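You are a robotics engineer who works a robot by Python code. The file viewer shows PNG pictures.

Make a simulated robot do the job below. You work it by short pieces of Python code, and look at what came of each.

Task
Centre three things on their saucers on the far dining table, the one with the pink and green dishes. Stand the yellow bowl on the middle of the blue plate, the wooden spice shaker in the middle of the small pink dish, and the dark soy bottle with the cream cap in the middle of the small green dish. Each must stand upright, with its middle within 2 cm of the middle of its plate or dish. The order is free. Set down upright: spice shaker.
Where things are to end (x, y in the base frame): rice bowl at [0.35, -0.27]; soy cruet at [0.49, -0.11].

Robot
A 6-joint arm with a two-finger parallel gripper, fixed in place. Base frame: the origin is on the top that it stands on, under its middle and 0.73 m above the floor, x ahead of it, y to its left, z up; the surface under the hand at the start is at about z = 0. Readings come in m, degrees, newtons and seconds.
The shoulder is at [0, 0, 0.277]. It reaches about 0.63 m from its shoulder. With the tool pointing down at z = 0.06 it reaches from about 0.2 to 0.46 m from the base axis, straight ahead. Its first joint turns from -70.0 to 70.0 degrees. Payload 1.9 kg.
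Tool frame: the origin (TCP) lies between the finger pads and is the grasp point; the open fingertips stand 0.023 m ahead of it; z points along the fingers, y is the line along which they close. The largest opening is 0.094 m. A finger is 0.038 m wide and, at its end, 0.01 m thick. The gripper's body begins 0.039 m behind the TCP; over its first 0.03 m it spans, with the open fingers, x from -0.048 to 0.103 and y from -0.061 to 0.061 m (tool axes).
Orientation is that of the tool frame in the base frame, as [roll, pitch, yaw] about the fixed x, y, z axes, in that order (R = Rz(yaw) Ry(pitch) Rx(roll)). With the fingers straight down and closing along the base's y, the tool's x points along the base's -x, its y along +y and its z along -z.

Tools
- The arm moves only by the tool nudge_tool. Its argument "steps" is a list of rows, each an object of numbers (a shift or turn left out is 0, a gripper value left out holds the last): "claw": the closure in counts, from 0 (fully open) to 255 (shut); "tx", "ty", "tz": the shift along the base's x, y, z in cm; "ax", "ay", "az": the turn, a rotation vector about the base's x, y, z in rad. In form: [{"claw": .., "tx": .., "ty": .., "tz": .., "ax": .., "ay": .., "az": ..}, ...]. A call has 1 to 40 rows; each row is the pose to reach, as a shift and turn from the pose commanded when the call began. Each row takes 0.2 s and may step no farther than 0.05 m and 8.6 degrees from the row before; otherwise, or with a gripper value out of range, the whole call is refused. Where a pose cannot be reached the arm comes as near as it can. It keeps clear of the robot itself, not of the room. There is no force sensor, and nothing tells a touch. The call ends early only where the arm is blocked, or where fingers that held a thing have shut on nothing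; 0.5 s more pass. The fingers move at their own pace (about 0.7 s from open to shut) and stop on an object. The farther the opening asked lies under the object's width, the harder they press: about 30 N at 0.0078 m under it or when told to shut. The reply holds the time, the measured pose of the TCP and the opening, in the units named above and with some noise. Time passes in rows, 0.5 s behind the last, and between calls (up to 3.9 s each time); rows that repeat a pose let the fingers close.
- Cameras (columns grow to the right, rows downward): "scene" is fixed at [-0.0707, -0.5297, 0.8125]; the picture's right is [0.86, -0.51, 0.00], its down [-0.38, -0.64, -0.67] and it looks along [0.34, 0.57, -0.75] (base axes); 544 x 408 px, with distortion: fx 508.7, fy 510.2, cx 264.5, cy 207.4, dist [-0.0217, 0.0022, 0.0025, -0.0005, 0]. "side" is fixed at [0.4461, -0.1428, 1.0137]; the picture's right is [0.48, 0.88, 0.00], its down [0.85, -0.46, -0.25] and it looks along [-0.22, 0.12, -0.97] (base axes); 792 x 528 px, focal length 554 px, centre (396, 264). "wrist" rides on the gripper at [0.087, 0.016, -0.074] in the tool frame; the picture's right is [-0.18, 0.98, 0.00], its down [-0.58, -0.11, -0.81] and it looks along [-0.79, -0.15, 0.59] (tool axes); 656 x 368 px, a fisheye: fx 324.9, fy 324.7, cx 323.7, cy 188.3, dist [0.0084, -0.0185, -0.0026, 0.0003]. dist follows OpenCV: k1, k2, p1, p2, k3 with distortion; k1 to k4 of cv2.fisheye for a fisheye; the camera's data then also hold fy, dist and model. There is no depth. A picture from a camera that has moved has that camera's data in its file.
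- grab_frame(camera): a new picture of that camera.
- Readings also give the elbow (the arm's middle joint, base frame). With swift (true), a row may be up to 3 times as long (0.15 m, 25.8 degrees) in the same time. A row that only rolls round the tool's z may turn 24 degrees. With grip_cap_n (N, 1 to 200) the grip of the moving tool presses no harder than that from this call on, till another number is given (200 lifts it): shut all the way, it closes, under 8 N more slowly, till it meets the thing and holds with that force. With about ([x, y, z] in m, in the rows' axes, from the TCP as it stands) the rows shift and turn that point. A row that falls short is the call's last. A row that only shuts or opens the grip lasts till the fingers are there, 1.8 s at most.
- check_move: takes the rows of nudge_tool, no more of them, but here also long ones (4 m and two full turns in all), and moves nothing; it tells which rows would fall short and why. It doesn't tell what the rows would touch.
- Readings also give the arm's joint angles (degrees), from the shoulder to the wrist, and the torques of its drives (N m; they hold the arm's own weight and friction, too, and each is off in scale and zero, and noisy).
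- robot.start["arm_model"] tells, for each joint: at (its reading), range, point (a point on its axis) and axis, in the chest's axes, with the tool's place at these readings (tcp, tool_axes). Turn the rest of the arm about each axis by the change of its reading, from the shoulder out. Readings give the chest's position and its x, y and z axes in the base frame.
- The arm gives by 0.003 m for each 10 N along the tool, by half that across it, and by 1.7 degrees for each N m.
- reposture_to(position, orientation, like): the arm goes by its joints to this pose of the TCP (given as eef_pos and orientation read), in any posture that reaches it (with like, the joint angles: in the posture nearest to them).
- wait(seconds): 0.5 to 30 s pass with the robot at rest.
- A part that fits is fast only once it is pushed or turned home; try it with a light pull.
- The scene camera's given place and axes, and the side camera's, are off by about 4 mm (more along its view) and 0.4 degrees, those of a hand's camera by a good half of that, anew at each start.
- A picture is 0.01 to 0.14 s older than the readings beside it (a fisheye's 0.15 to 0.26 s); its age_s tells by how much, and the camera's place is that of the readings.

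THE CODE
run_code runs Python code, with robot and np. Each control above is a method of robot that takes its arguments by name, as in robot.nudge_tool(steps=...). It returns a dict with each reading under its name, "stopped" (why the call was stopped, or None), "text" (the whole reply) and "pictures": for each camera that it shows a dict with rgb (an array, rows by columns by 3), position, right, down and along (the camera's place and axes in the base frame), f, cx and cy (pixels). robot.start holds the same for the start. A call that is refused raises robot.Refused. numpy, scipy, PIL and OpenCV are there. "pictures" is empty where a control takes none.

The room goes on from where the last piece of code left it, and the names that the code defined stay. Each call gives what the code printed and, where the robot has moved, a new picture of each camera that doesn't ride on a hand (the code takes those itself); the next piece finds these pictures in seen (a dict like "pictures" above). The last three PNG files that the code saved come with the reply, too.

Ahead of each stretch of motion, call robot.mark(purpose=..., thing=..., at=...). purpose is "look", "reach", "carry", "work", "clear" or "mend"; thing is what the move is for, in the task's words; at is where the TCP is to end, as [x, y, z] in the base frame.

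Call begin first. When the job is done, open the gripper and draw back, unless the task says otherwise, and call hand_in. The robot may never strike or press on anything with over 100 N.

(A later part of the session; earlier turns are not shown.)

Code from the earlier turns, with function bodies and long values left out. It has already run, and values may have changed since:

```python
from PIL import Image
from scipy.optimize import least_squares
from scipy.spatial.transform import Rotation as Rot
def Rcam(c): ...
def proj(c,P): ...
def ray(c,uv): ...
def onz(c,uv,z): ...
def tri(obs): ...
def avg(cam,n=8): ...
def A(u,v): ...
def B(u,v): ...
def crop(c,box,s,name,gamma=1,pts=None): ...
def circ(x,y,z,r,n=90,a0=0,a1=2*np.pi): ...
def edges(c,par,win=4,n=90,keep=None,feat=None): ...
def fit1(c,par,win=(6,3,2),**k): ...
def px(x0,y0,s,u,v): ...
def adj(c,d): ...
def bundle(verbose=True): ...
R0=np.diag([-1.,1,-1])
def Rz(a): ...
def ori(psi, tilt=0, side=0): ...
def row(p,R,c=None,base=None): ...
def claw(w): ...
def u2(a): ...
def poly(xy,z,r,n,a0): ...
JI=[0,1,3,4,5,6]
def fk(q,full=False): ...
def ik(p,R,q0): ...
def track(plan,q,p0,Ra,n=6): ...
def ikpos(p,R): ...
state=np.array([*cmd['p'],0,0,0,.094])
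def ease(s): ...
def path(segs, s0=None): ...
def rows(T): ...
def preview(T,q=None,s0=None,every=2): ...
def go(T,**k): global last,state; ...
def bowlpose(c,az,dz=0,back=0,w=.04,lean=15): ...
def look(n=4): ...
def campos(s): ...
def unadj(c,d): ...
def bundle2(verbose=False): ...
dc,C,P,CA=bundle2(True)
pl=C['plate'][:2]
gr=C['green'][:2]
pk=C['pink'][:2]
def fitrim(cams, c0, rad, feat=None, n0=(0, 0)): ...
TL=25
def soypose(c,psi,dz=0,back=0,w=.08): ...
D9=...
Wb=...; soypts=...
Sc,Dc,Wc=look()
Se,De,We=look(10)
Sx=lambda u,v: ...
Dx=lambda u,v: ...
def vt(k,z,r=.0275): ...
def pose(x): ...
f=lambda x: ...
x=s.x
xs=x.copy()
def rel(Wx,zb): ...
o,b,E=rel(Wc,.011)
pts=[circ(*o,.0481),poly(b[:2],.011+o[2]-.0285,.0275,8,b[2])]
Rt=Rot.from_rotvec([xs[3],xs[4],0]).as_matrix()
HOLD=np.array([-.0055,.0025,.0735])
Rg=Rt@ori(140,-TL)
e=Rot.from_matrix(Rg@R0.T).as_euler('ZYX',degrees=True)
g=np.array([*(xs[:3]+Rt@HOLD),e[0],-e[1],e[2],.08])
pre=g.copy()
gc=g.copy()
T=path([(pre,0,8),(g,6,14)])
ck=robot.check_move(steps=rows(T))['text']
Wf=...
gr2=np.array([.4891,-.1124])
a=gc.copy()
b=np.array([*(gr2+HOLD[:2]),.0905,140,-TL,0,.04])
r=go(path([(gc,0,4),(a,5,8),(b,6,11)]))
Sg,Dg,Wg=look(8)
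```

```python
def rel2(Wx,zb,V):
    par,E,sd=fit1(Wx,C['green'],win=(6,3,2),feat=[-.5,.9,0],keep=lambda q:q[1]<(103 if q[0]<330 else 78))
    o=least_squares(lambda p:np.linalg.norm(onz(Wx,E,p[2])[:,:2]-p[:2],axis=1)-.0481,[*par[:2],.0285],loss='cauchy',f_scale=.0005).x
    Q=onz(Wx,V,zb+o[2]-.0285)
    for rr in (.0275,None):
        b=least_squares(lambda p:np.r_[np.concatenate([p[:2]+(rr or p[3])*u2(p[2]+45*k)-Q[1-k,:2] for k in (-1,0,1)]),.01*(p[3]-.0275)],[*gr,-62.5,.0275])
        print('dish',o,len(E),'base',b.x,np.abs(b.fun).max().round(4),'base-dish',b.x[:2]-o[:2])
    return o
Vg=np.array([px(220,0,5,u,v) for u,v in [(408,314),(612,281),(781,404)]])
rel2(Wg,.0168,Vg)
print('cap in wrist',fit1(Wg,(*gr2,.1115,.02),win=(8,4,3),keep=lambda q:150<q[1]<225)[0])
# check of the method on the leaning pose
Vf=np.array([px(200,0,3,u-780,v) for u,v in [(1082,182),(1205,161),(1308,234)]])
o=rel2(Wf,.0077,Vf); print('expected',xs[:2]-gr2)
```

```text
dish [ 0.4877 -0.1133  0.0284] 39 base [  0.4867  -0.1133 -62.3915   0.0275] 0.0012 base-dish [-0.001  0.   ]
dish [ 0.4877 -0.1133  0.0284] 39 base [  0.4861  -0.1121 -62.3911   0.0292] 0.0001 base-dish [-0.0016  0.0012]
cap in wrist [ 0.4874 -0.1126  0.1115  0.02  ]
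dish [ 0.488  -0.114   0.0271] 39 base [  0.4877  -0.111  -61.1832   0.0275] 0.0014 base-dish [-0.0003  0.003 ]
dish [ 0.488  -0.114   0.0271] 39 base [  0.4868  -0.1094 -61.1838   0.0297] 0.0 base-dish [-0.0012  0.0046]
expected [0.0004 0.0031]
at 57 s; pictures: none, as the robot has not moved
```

```python
a=state.copy(); a[:2]+=[.0008,-.0004]; dn=a.copy(); dn[2]=.0815
robot.mark(purpose='mend',thing='dark soy bottle',at=dn[:3].round(4).tolist())
r=go(path([(a,0,2),(dn,0,5)]))
Sh,Dh,Wh=look(8)
print(fk(np.array(r['joint angles'])[JI])[0])
print('cap',fit1(Dh,(*gr2,.105,.0202),win=(3,2),keep=lambda q:q[1]>423)[0],'dish',fit1(Dh,C['green'],win=(3,2),feat=[-.6,.9,0])[0])
rel2(Wh,.0098,Vg)
crop(Wh,(220,0,440,250),5,'w.png',.6);
Image.fromarray(np.hstack([crop(c,(395,388,460,452),11,None,.55,[circ(*C['green'])]) for c in (Dg,Dh)])).save('b.png')
```

```text
stopped None t 58.5 pos [0.485, -0.1112, 0.0829] err [ 0.0006 -0.0009  0.0014] rot err [-0.   0.3 -0.2] w 0.0551 
 q [8.6, 73.5, 0.0, 50.0, -32.8, 43.0, -144.5] tau [-0.29, -7.48, -0.22, -2.46, -0.27, -0.49, 0.06]
[ 0.4845 -0.1108  0.0838]
cap [ 0.4897 -0.1133  0.105   0.0202] dish [ 0.4881 -0.1114  0.0285  0.0495]
dish [ 0.4878 -0.1136  0.029 ] 37 base [  0.488   -0.1141 -62.4728   0.0275] 0.0012 base-dish [ 0.0002 -0.0006]
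dish [ 0.4878 -0.1136  0.029 ] 37 base [  0.4874  -0.1129 -62.4743   0.0292] 0.0001 base-dish [-0.0004  0.0006]
at 58 s; pictures: scene, side, w.png, b.png
```

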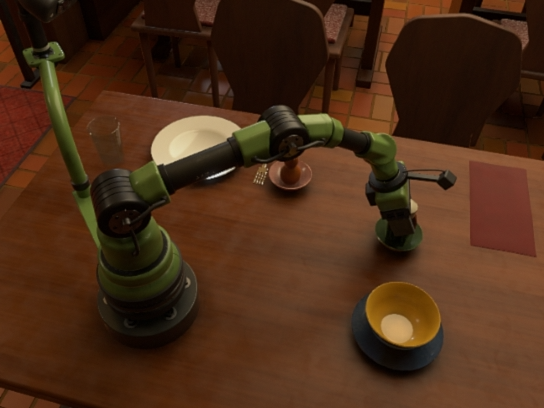

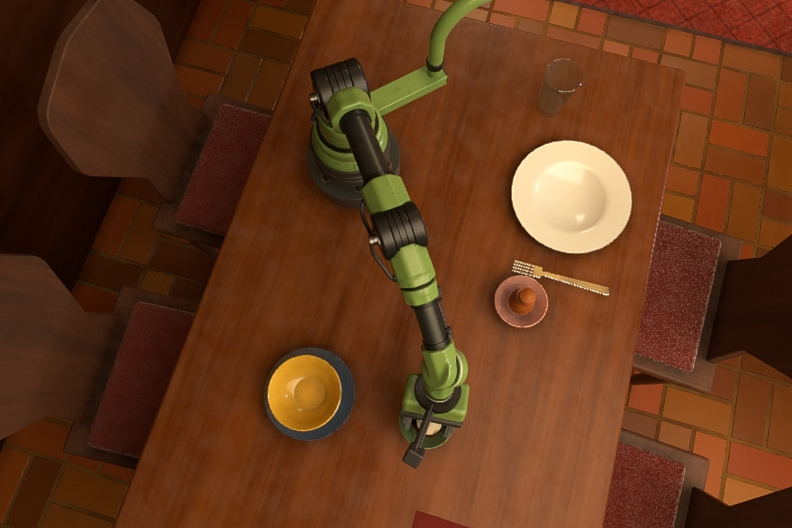

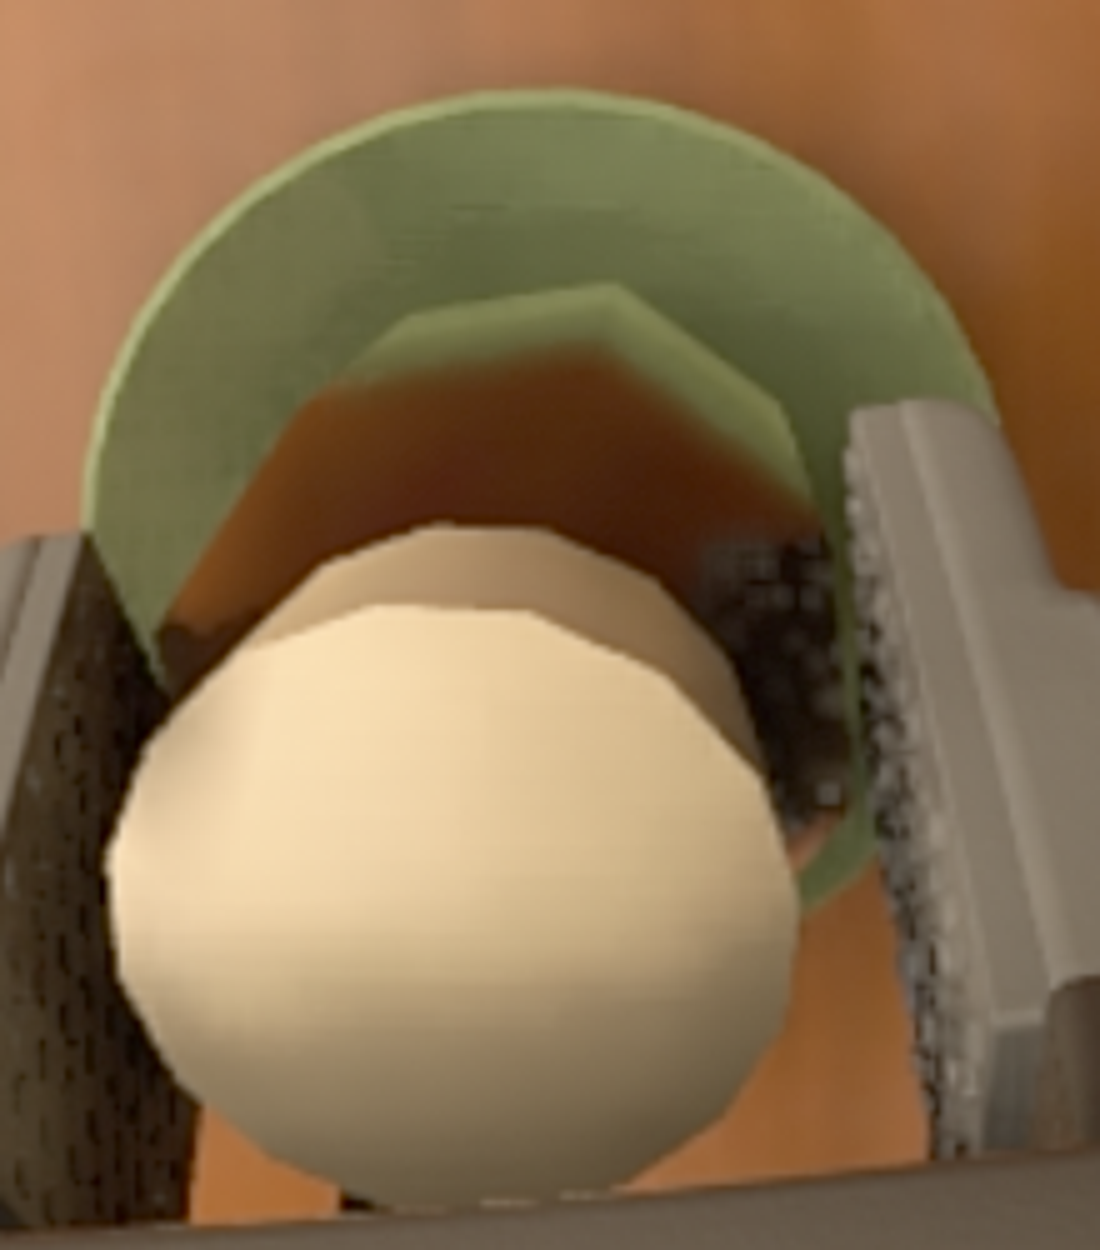

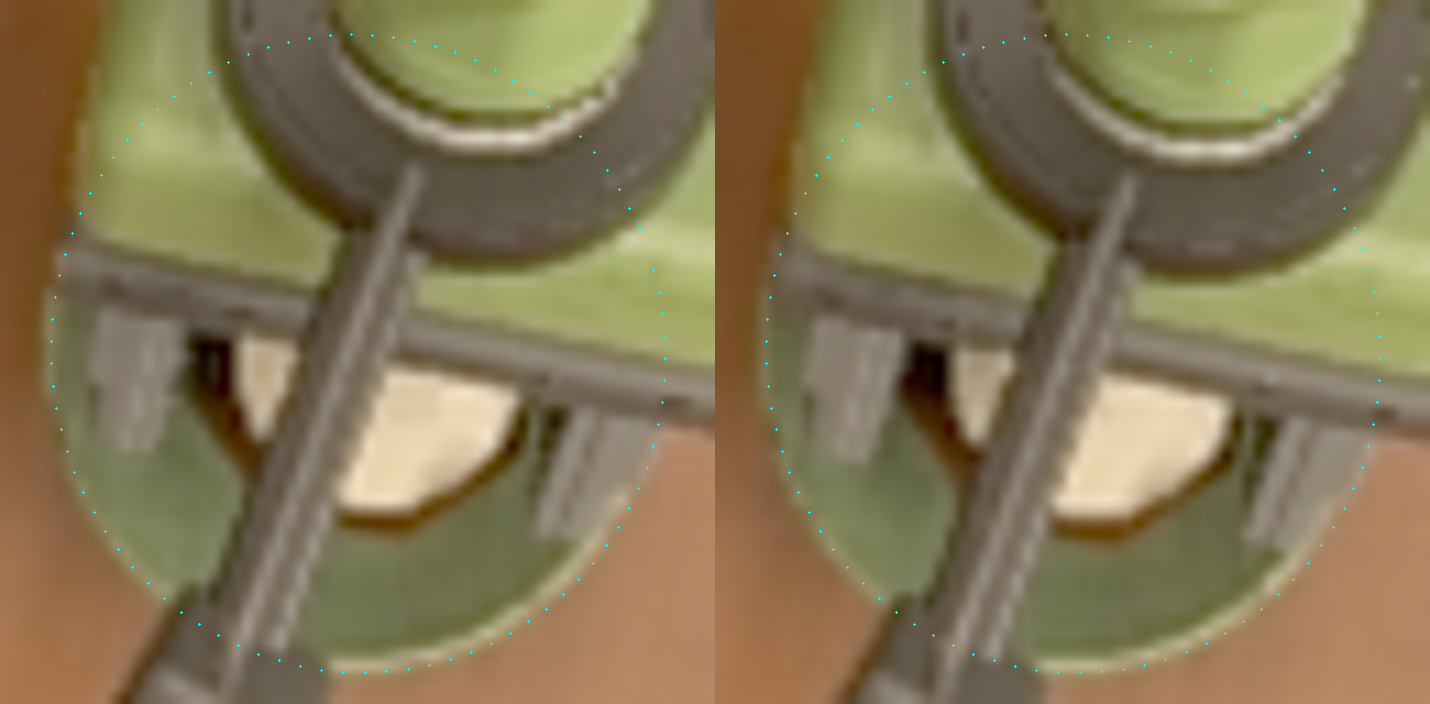

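```python
op=state.copy(); op[6]=.08
robot.mark(purpose='clear',thing='dark soy bottle',at=op[:3].round(4).tolist())
r=go(path([(op,0,6)]))
Si,Di,Wi=look(8)
print('cap',fit1(Di,(*gr2,.105,.0202),win=(4,3,2),keep=lambda q:q[1]>423)[0])
Image.fromarray(np.hstack([crop(Wh,(200,0,460,250),3,None,.6),crop(Wi,(200,0,460,250),3,None,.6)])).save('w.png')
Image.fromarray(np.hstack([crop(c,(395,388,460,452),11,None,.55,[circ(*C['green'])]) for c in (Dh,Di)])).save('b.png')
```

```text
stopped None t 60.2 pos [0.4838, -0.1099, 0.0819] err [-0.0006  0.0004  0.0004] rot err [-0.1  0.3 -0.2] w 0.0803 
 q [8.5, 73.9, 0.0, 49.9, -33.1, 42.8, -144.1] tau [-0.22, -9.27, -0.17, -3.02, -0.22, -0.31, 0.03]
cap [ 0.4883 -0.1118  0.105   0.0203]
at 60 s; pictures: scene, side, w.png, b.png
```

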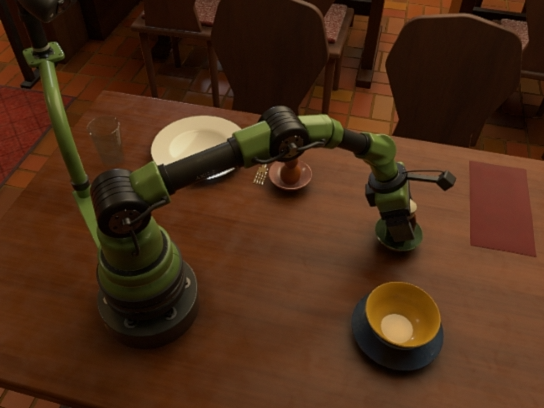

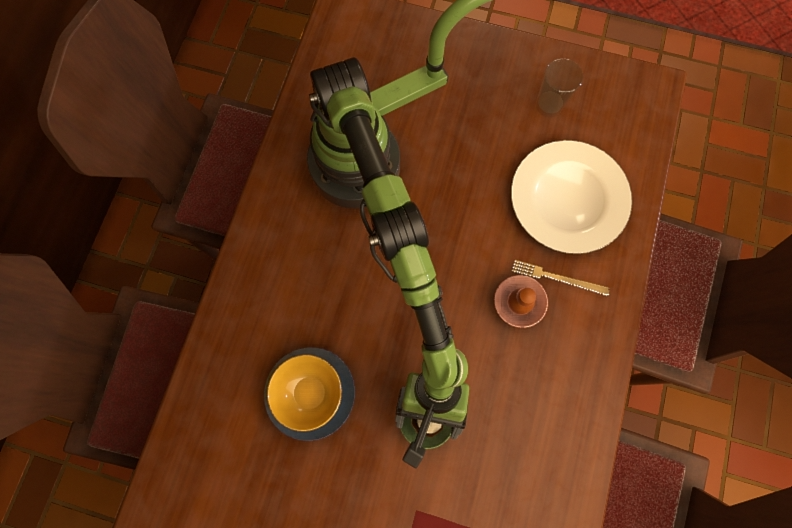

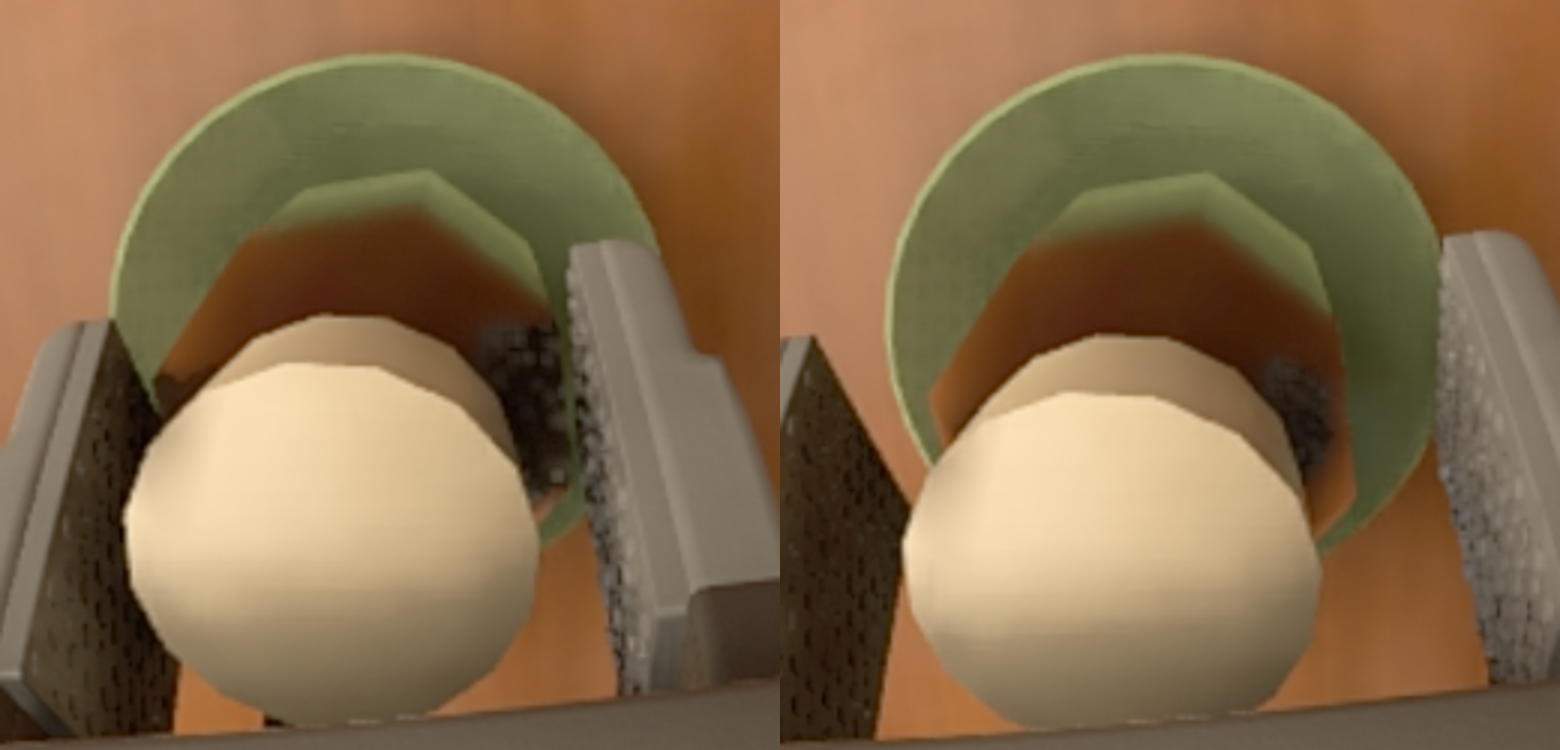

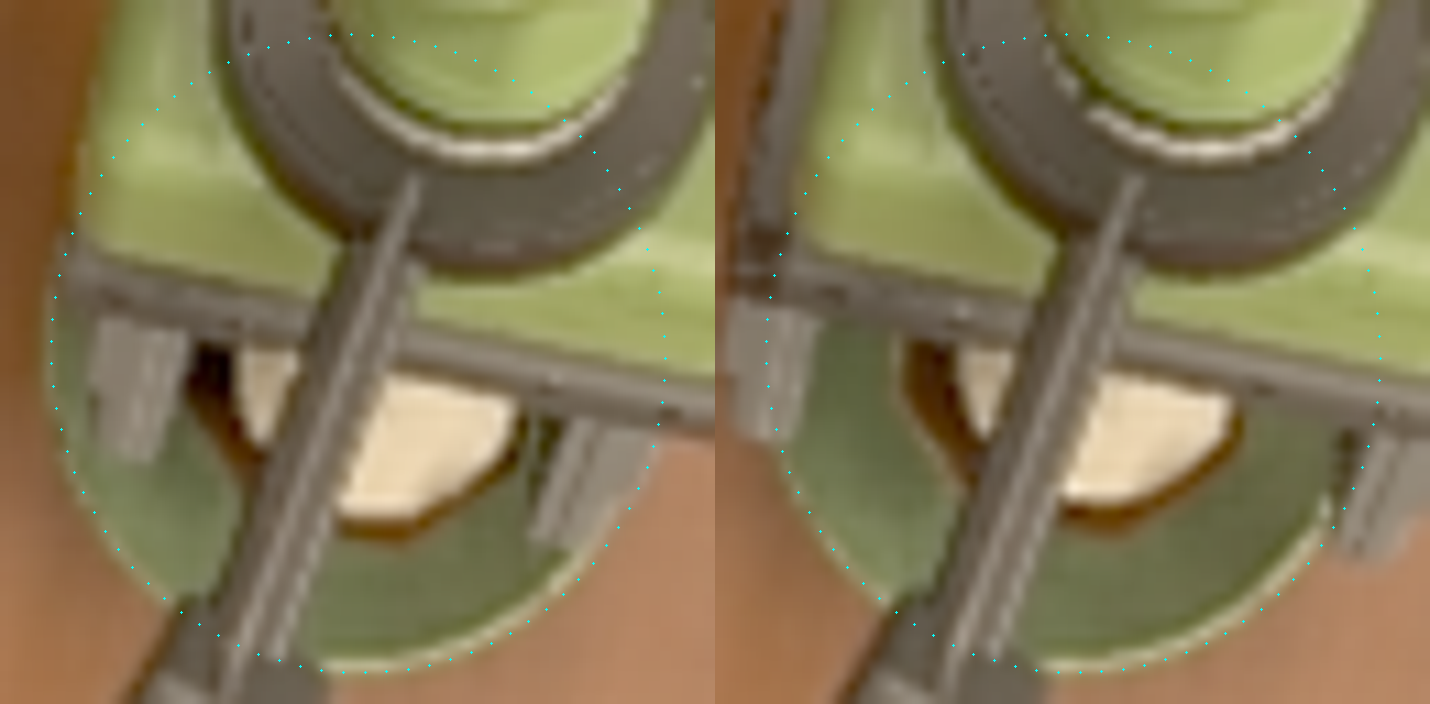

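```python
bk=state.copy(); bk[:3]-=.09*ori(*state[3:6])[:,2]; bk[6]=.094
fin=bk.copy(); fin[:3]=[.39,-.05,.235]
robot.mark(purpose='clear',thing='dark soy bottle',at=fin[:3].round(4).tolist())
r=go(path([(bk,0,7),(fin,4,12)]))
Sj,Dj,Wj=look(8)
print('bowl'); xb,rg=fitrim([Sj,Dj],[*pl,.067],.0621,feat=[.6,.4,-.6])
gd=fit1(Dj,C['green'],win=(3,2),feat=[-.6,.9,0])[0]
print('plate',fit1(Dj,C['plate'],win=(3,2),feat=[-.6,.3,.6])[0],'green',gd,'pink',fit1(Dj,C['pink'],win=(3,2))[0],'white moved',fit1(Dj,C['white'],win=(3,2))[0]-C['white'])
print('cap',fit1(Dj,(*gr2,.1055,.02),win=(4,2))[0],'shaker top',fit1(Dj,(*pk,.080,.014),win=(2,2))[0])
pts=soypts(gd[:2],.0105)[:3]
crop(Sj,(255,140,460,380),5,'a.png',.6,pts);crop(Dj,(255,265,560,460),5,'b.png',.8,pts);
```

```text
stopped None t 63.0 pos [0.3896, -0.0521, 0.2332] err [-0.0004 -0.0021 -0.0018] rot err [-0.3 -0.2 -0. ] w 0.0941 
 q [0.9, 31.9, 0.0, 93.9, -37.8, 43.4, -133.2] tau [-0.6, -6.98, -0.22, -2.95, -0.17, -0.17, -0.04]
bowl
centre [ 0.3518 -0.2722  0.0671] tilt deg [ 0.2 -0.4] n 180 med 0.1
plate [ 0.3519 -0.2719  0.0174  0.0802] green [ 0.4891 -0.1126  0.0285  0.0484] pink [0.3903 0.1384 0.0277 0.0484] white moved [-0.0001  0.      0.      0.0001]
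cap [ 0.4883 -0.1117  0.1055  0.0202] shaker top [0.3902 0.1385 0.08   0.0137]
at 63 s; pictures: scene, side, a.png, b.png
```

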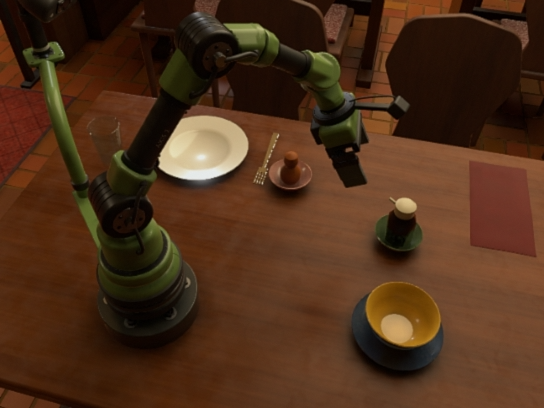

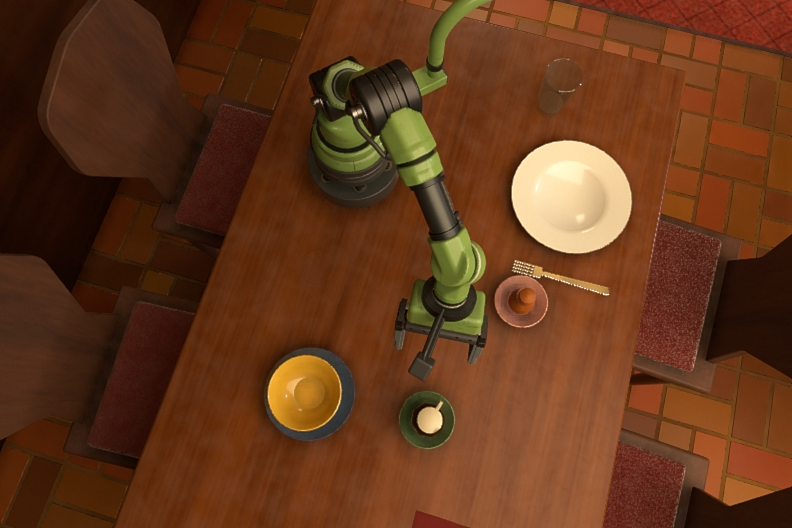

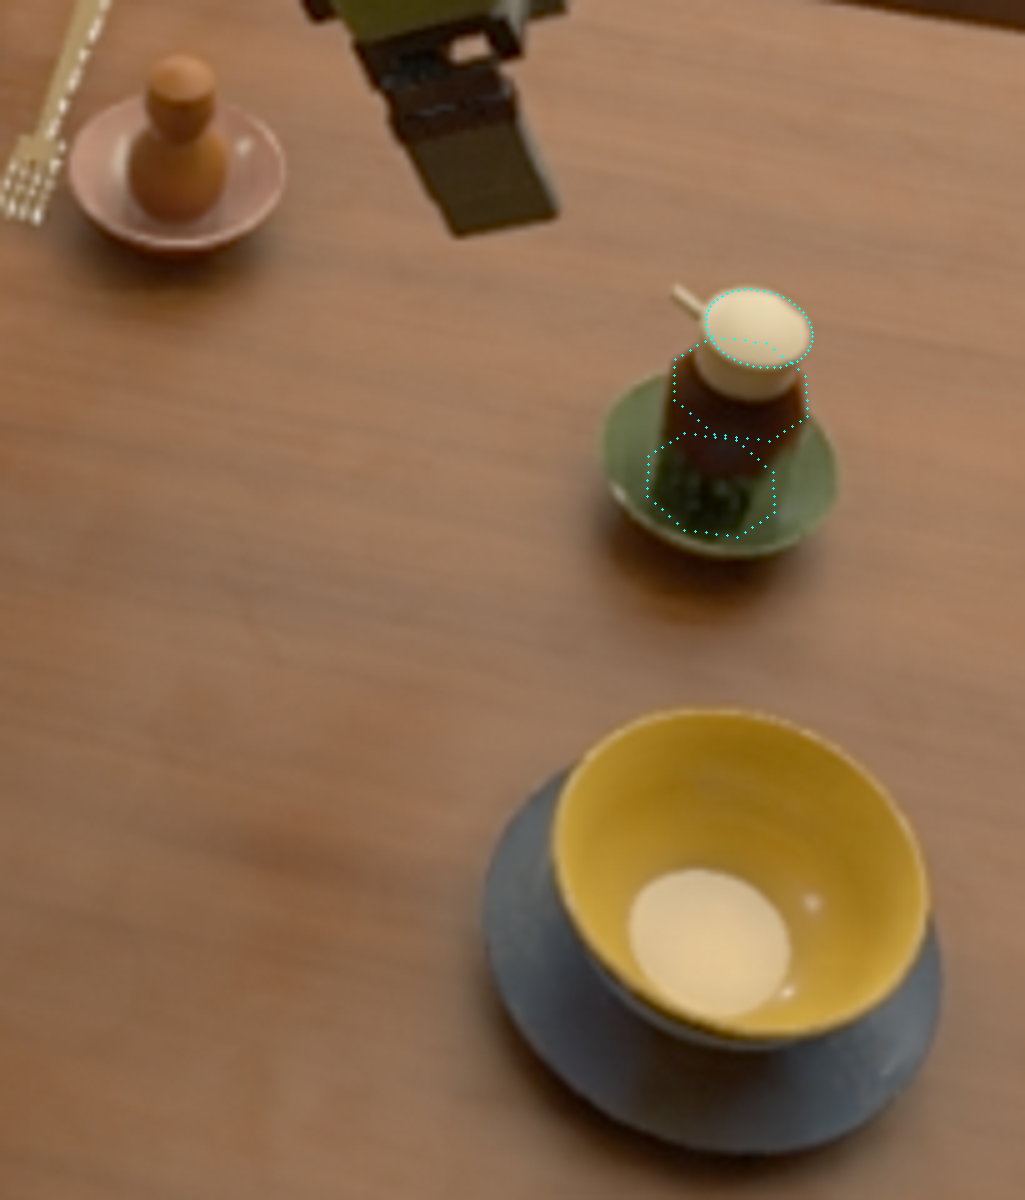

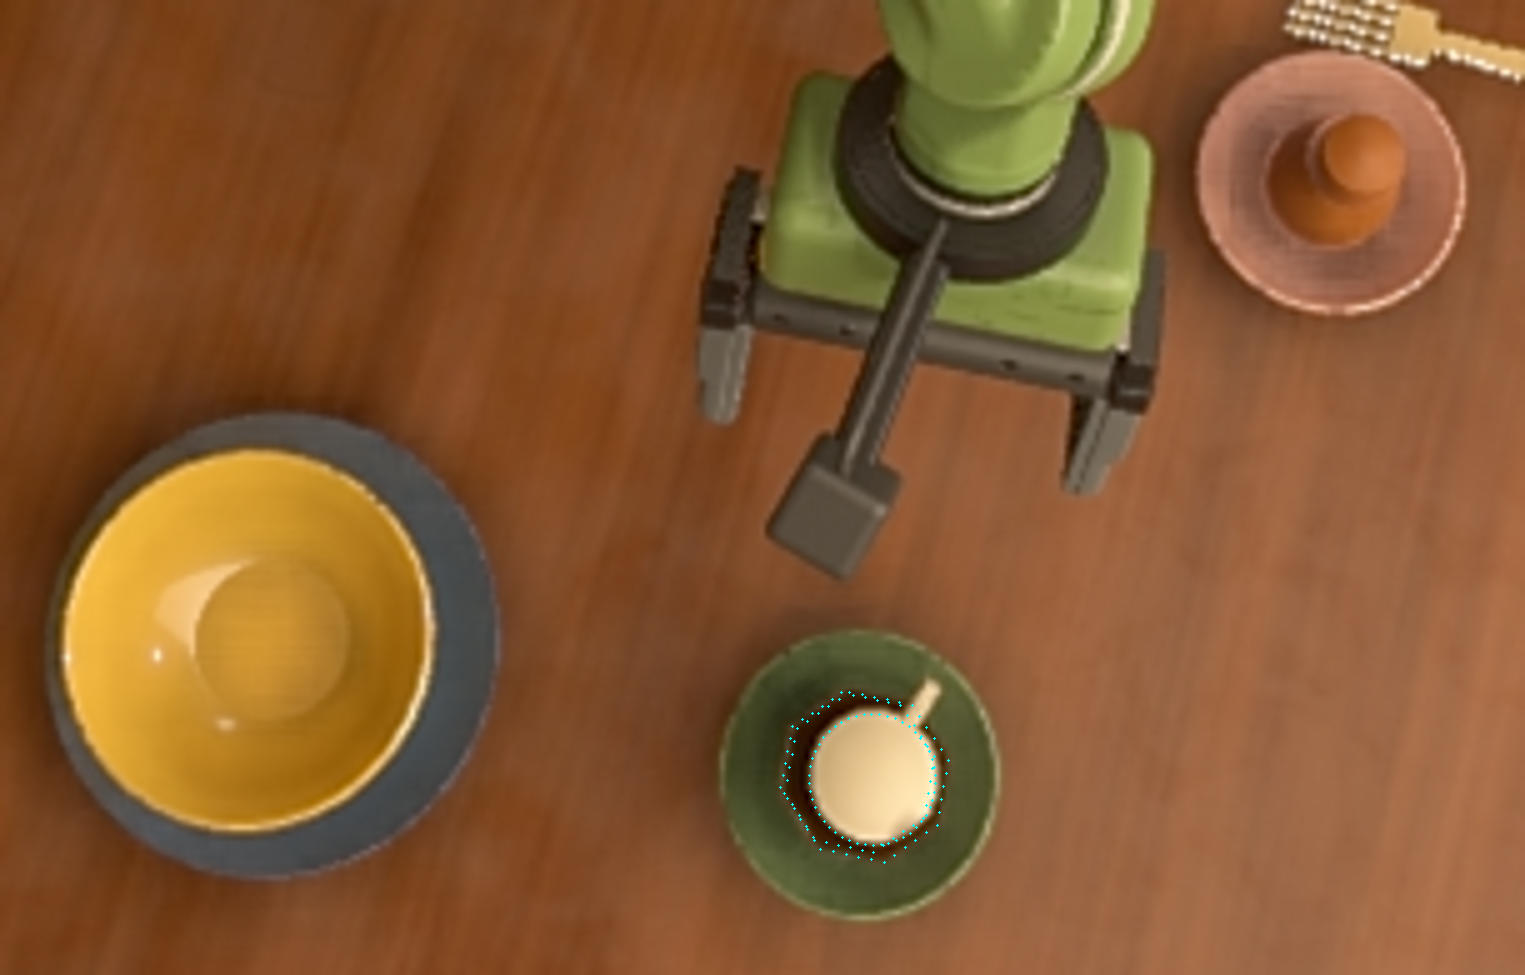

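Request:
hand_in()

```text
Handed in.
```

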